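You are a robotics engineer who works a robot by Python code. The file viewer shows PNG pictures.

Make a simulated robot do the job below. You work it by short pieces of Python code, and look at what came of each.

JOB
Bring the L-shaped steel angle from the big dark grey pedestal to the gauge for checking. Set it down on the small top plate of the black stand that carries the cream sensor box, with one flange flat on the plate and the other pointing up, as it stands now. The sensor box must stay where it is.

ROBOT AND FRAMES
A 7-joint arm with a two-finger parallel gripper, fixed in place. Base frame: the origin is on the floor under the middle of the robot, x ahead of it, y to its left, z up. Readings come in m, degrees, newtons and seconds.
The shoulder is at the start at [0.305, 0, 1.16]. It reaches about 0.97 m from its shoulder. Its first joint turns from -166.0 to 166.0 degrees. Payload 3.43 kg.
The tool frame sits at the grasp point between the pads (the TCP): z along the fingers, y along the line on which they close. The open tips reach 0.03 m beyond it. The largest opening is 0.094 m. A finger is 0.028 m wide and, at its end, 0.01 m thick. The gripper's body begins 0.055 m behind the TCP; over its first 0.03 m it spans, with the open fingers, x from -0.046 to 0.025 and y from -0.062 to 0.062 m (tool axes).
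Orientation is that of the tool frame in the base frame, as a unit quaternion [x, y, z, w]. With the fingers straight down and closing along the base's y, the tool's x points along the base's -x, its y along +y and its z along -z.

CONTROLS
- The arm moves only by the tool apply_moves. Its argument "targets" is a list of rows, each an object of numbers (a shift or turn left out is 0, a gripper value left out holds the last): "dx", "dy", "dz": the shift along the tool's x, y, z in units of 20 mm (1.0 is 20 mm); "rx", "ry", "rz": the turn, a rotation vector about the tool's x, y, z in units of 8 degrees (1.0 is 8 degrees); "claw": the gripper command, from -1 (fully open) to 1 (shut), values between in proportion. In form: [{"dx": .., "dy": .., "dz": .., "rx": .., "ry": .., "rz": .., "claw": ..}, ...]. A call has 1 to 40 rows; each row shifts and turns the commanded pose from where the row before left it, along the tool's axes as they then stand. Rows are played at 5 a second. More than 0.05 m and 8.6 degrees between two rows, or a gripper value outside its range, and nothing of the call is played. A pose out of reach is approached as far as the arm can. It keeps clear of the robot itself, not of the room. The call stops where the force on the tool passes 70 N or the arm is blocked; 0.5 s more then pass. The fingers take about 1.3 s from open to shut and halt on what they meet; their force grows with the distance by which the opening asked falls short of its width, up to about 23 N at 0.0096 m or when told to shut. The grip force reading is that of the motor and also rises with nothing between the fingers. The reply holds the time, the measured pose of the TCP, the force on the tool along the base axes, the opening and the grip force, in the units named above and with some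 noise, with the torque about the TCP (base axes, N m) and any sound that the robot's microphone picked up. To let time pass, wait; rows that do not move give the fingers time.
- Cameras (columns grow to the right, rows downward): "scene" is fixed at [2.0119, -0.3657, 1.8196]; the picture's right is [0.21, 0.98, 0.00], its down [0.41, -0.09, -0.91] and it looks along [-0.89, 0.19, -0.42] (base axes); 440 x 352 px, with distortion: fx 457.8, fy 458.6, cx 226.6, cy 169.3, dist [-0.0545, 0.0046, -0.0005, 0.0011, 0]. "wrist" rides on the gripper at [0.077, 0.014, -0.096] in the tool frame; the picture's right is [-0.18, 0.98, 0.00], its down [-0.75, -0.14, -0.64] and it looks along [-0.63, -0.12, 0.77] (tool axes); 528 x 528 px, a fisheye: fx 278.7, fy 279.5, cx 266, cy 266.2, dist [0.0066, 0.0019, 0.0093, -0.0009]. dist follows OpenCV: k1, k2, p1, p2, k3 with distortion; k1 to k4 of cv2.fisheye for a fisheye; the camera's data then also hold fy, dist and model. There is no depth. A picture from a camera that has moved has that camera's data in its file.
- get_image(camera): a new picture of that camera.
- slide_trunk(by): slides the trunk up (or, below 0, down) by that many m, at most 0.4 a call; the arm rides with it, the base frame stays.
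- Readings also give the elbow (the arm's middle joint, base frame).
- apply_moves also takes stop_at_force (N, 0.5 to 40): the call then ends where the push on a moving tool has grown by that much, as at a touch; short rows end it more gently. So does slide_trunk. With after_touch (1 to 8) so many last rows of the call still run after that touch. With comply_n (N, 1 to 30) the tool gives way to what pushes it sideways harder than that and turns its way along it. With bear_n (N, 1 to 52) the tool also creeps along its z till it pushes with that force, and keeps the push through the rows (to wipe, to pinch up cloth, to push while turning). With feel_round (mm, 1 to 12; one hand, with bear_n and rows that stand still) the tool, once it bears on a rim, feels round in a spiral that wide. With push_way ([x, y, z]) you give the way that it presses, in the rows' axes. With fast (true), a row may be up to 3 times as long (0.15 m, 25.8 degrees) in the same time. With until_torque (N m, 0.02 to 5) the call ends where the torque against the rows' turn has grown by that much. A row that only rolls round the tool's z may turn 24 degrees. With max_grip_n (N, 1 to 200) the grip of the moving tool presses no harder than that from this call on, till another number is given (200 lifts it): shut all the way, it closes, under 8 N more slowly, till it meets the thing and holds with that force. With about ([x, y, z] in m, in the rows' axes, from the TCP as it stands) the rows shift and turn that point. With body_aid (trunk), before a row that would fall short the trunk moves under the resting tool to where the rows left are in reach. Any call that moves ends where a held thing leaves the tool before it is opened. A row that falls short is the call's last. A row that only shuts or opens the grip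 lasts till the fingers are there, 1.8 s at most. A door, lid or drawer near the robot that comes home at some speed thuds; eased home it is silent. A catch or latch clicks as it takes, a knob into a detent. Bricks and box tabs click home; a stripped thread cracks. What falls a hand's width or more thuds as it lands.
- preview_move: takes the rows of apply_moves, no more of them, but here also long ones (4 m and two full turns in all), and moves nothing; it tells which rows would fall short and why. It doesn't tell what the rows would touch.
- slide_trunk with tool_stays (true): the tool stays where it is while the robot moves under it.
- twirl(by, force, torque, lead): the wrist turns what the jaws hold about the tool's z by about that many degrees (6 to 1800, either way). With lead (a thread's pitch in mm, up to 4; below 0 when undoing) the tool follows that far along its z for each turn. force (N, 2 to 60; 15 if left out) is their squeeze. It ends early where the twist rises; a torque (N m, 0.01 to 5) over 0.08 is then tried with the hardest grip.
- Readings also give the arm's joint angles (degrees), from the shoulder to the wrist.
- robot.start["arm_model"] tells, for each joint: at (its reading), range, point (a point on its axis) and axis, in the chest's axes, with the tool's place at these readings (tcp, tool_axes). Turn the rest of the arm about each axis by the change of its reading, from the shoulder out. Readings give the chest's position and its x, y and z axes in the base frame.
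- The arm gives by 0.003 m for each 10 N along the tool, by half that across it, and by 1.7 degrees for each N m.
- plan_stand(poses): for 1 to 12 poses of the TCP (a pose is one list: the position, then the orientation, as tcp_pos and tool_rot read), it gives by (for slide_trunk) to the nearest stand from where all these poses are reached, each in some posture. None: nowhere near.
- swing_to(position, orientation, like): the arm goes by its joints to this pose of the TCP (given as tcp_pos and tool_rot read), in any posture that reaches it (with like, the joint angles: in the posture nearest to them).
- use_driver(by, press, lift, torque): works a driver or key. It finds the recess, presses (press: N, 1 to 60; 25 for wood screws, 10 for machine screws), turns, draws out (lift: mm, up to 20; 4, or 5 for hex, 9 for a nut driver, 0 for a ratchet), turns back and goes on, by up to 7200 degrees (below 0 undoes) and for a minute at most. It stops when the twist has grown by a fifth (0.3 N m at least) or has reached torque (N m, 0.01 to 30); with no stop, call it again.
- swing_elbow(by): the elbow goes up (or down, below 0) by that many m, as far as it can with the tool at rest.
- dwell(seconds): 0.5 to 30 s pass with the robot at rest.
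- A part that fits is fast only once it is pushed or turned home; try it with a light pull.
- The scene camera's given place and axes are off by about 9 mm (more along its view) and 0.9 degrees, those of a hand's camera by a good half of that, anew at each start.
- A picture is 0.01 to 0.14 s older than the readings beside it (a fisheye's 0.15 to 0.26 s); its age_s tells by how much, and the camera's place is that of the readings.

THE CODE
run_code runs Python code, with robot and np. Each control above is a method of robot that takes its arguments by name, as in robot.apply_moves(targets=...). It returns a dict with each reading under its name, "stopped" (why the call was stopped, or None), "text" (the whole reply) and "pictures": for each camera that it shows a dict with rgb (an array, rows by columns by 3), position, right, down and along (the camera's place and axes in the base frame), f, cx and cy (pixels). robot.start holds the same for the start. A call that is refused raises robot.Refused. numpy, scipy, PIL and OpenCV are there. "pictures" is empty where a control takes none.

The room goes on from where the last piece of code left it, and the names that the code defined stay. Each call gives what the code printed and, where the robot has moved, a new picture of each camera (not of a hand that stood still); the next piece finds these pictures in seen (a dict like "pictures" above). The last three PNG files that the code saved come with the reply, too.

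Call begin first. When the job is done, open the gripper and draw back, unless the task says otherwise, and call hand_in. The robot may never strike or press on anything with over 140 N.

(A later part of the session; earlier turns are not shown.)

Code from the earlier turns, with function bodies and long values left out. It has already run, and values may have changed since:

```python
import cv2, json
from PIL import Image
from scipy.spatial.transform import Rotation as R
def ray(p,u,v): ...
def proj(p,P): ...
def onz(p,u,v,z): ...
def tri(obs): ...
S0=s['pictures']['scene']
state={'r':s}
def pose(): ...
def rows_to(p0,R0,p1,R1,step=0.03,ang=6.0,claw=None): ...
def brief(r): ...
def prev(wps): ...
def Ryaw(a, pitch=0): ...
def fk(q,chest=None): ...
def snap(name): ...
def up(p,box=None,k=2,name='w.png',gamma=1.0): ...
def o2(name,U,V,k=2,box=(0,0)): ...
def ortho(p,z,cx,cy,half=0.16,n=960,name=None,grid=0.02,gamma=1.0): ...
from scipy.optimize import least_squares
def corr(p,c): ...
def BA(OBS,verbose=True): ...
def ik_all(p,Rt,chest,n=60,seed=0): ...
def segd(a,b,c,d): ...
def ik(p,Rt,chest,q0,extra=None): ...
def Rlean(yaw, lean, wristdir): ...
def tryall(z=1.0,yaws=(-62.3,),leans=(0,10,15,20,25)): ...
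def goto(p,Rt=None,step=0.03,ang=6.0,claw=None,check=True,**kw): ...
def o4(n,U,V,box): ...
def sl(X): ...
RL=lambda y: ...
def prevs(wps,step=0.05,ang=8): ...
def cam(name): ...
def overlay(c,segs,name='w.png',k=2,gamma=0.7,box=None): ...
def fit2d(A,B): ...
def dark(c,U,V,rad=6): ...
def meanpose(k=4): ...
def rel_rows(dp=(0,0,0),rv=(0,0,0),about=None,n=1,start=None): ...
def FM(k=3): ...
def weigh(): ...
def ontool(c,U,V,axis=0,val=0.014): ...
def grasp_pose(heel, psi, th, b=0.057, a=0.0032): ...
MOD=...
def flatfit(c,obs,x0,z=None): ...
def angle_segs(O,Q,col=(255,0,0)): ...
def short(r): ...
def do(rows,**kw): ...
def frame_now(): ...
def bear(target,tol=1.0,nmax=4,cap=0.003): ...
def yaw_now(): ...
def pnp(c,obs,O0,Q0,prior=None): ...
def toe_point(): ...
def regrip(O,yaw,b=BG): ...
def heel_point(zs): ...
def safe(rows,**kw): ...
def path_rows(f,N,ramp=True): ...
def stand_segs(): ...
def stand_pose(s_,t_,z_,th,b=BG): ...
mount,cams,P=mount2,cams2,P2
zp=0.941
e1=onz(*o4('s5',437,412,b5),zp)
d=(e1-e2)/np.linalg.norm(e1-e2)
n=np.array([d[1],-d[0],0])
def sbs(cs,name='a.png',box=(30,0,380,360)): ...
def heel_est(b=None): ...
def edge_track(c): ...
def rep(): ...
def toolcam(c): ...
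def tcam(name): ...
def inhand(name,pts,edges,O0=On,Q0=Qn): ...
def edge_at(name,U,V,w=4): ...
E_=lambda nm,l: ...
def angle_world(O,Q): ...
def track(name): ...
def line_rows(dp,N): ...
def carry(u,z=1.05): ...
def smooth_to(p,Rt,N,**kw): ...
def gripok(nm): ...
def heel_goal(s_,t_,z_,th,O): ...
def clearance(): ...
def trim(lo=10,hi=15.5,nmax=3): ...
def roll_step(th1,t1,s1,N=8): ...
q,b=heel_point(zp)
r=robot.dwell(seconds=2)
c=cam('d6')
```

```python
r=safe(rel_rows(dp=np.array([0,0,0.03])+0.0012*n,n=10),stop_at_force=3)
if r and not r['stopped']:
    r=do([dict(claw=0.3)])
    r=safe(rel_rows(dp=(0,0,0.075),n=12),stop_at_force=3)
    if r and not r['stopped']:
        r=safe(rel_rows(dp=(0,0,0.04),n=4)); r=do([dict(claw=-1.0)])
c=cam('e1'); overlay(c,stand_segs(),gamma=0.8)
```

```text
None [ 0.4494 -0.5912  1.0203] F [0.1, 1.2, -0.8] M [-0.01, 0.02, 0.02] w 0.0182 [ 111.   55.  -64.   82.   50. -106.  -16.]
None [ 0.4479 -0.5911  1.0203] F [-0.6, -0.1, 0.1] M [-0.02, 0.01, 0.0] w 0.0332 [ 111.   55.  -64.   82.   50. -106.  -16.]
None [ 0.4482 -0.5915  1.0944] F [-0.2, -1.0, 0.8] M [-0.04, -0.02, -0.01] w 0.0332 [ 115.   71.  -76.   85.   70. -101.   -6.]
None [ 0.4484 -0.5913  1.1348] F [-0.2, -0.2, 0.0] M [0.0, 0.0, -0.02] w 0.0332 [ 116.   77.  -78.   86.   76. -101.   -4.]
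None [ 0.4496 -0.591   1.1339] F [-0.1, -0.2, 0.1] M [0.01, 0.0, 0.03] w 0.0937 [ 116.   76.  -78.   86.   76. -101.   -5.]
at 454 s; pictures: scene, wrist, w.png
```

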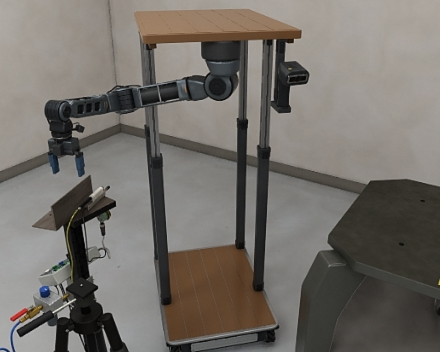

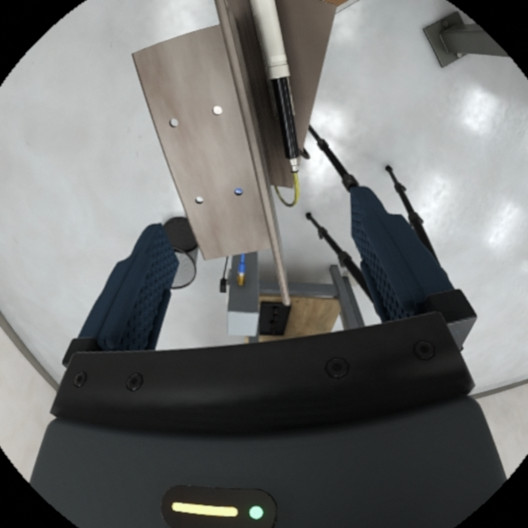

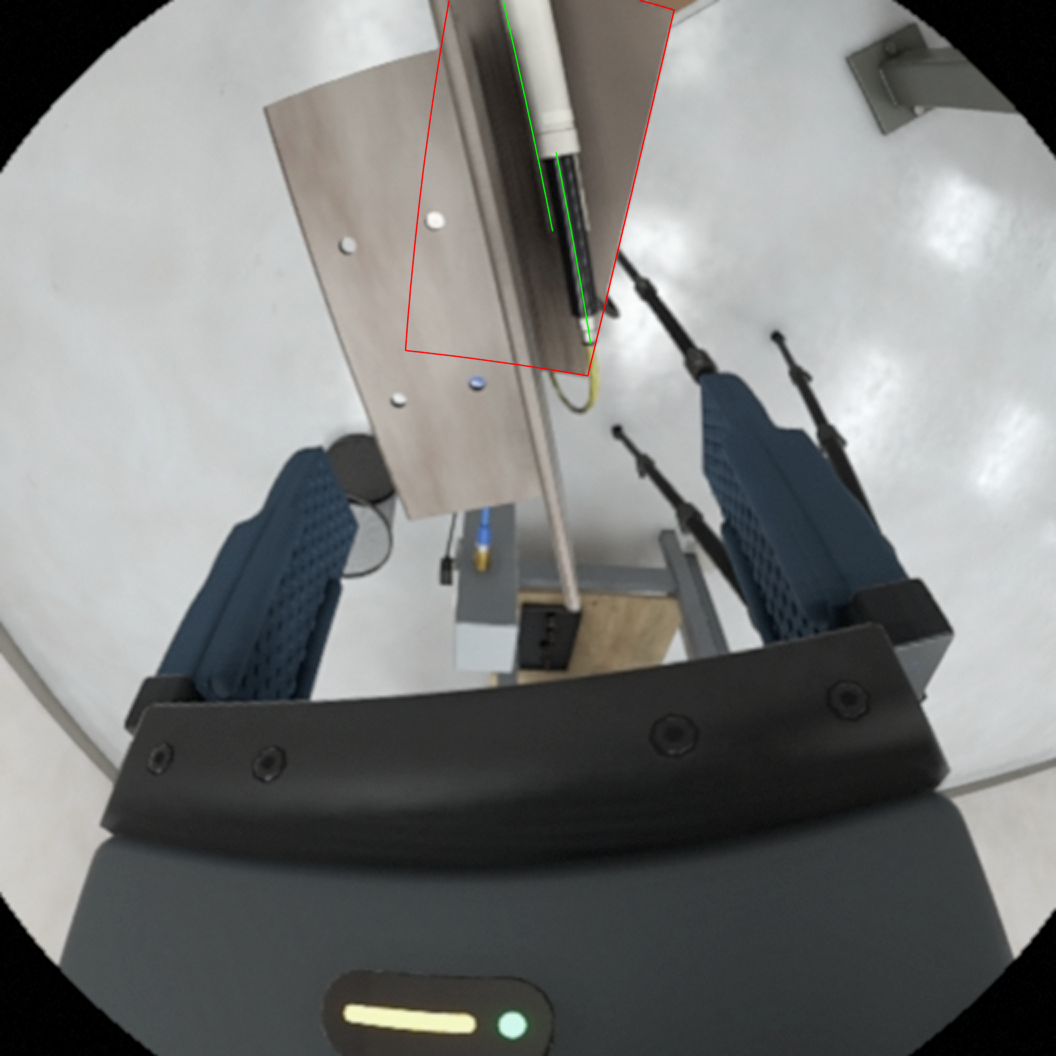

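```python
obs={'h3':(347,245),'h4':(435,220),'h1':(398,400),'h2':(477,382),'toeF':(264,108),'toeN':(409,520),'topN':(574,611)}
O0=e1+0.025*d+0.02*n; Q0=R.from_euler('z',-27.6,degrees=True)
def res(x):
    Q=R.from_rotvec(x[3:])*Q0
    return np.concatenate([proj(c,Q.apply(MOD[k])+O0+x[:3])[0]-o2(c,*uv)[1:] for k,uv in obs.items()])
so=least_squares(res,np.zeros(6),x_scale=[.001]*3+[.01]*3)
Of=O0+so.x[:3]; Qf=R.from_rotvec(so.x[3:])*Q0
print('heel',sl(Of),'rot',np.degrees(so.x[3:]).round(2),so.fun.round(1))
com=Of+Qf.apply([0,-0.029,0.029])
for a,b_ in ['BC','CD']:
    u=(P[b_]-P[a])[:2]; u/=np.linalg.norm(u); print(a+b_,'margin',(com-P[a])[:2]@[-u[1],u[0]])
r=goto(np.array([0.47,-0.50,1.19]),Ryaw(-45,12),step=0.02,ang=4)
robot.dwell(seconds=5)
c=cam('e2'); overlay(c,stand_segs()+angle_segs(Of,Qf,(0,128,255))+[(P['tip'],P['tip']+0.02*d,(0,255,0))],gamma=0.85)
r=goto(np.array([0.62,-0.25,1.20]),Ryaw(-30),step=0.03,ang=4)
robot.dwell(seconds=3)
S3=robot.get_image(camera='scene')['pictures']['scene']
Image.fromarray(np.hstack([cv2.resize(x_['rgb'][160:340,5:145],None,fx=5,fy=5,interpolation=cv2.INTER_CUBIC) for x_ in (S0,S3)])).save('a.png')
```

```text
heel [ 0.0266  0.019  -0.0002] rot [-0.05 -1.    0.06] [ 0.  -0.2 -0.7 -0.1  0.3  0.4  0.   0.7  0.2 -0.5  0.2 -0.2 -0.  -0.4]
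BC margin 0.030709897126172826
CD margin 0.033427935608564524
None [ 0.4686 -0.4995  1.1887] F [0.3, -0.7, -0.5] M [0.01, 0.0, -0.01] w 0.0937 [115.  95. -91.  97. 100. -99.  27.]
  err mm [-1.4  0.5 -1.3] deg [-0.34  0.3   0.37]
None [ 0.6204 -0.2498  1.2027] F [0.3, -0.2, 0.3] M [0.0, -0.01, 0.02] w 0.0937 [ 97.  96. -86. 129.  96. -89.  62.]
  err mm [0.4 0.2 2.7] deg [ 0.05 -0.25 -0.13]
at 466 s; pictures: scene, wrist, w.png, a.png
```

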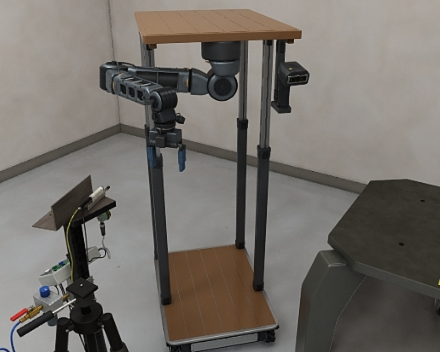

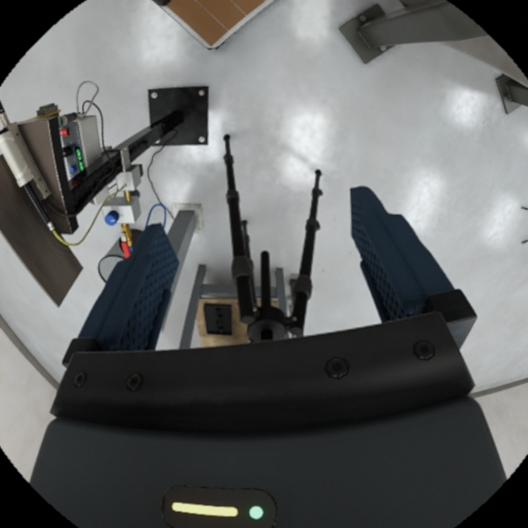

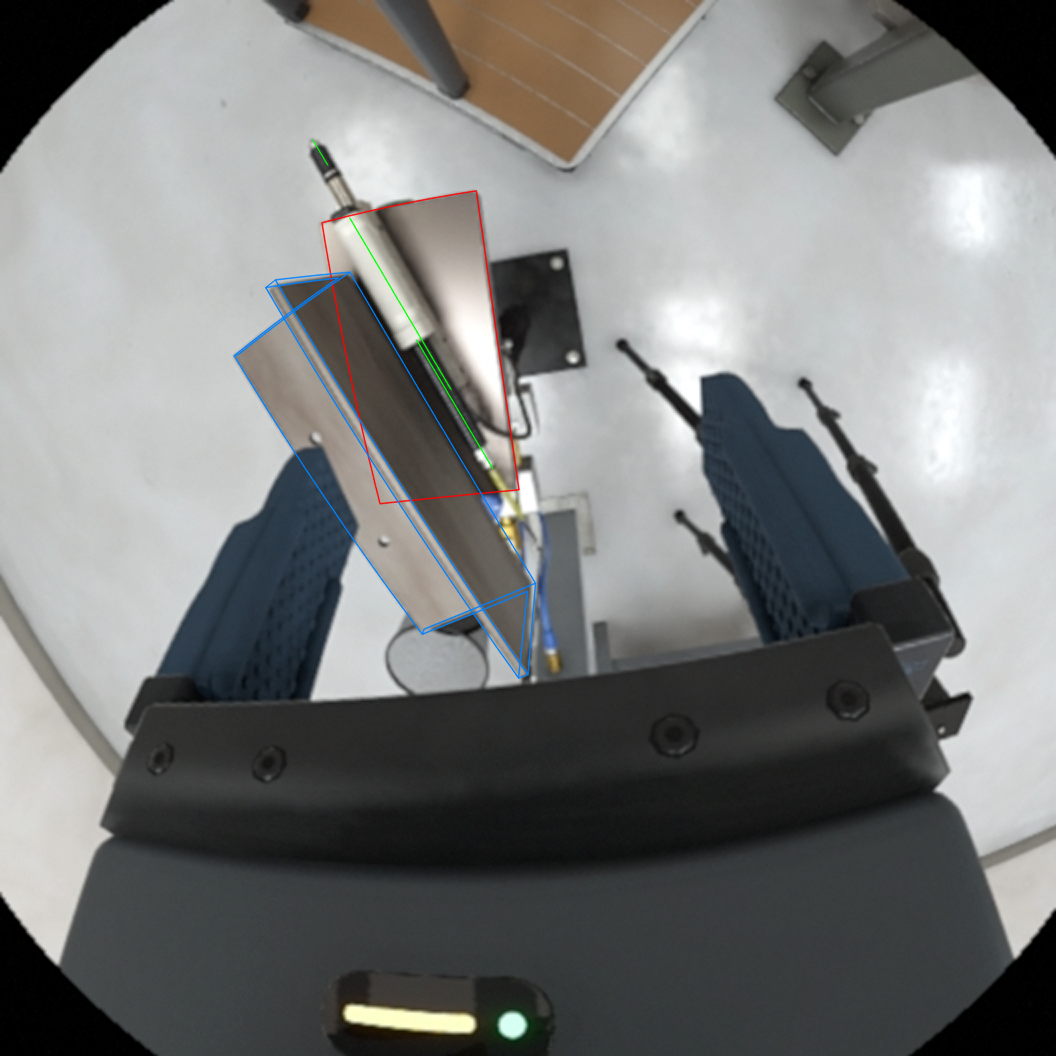

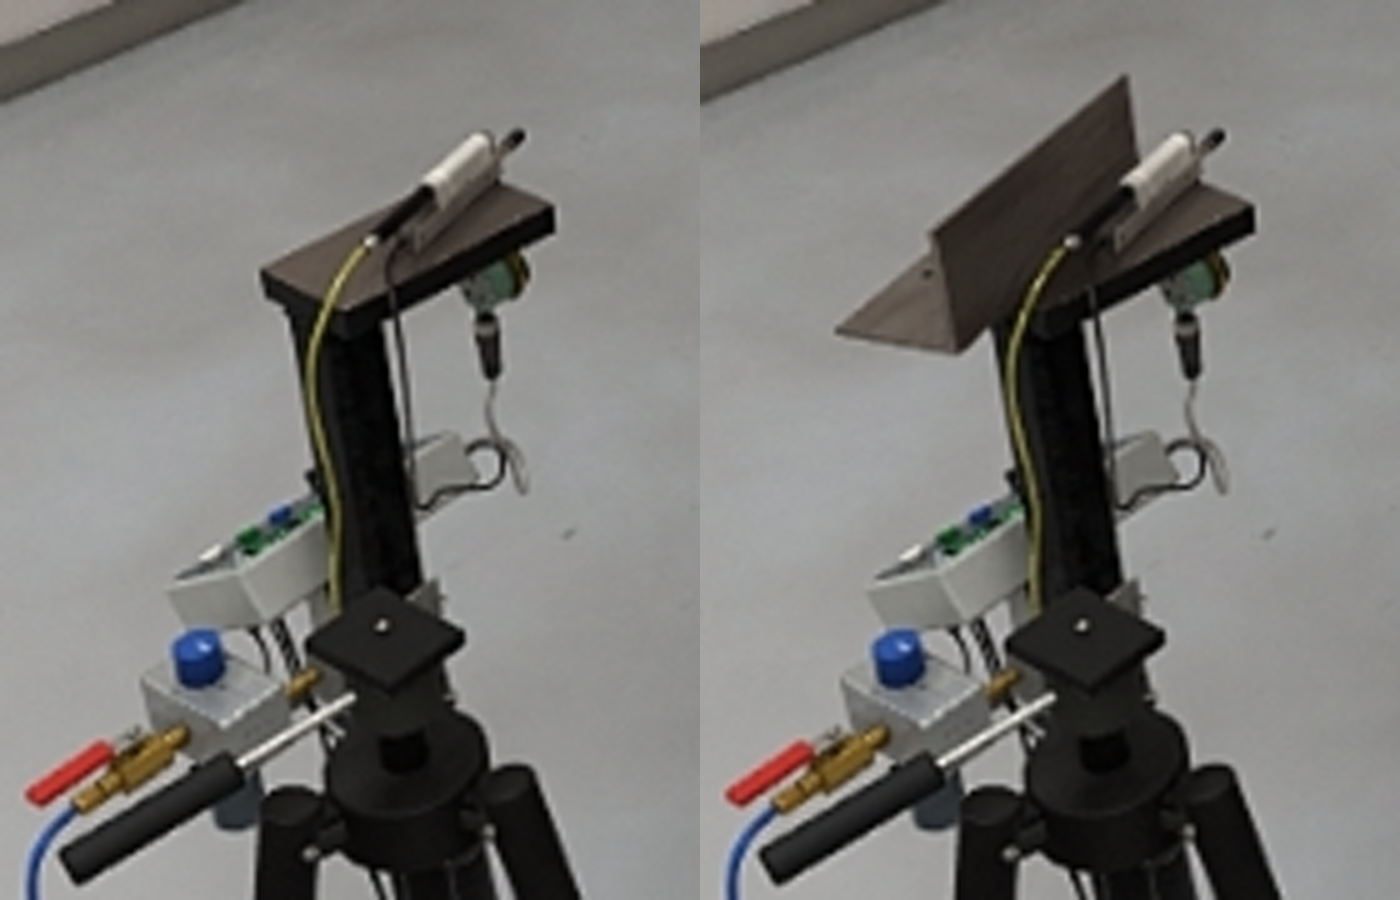

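Request:
hand_in()

```text
Handed in.
```

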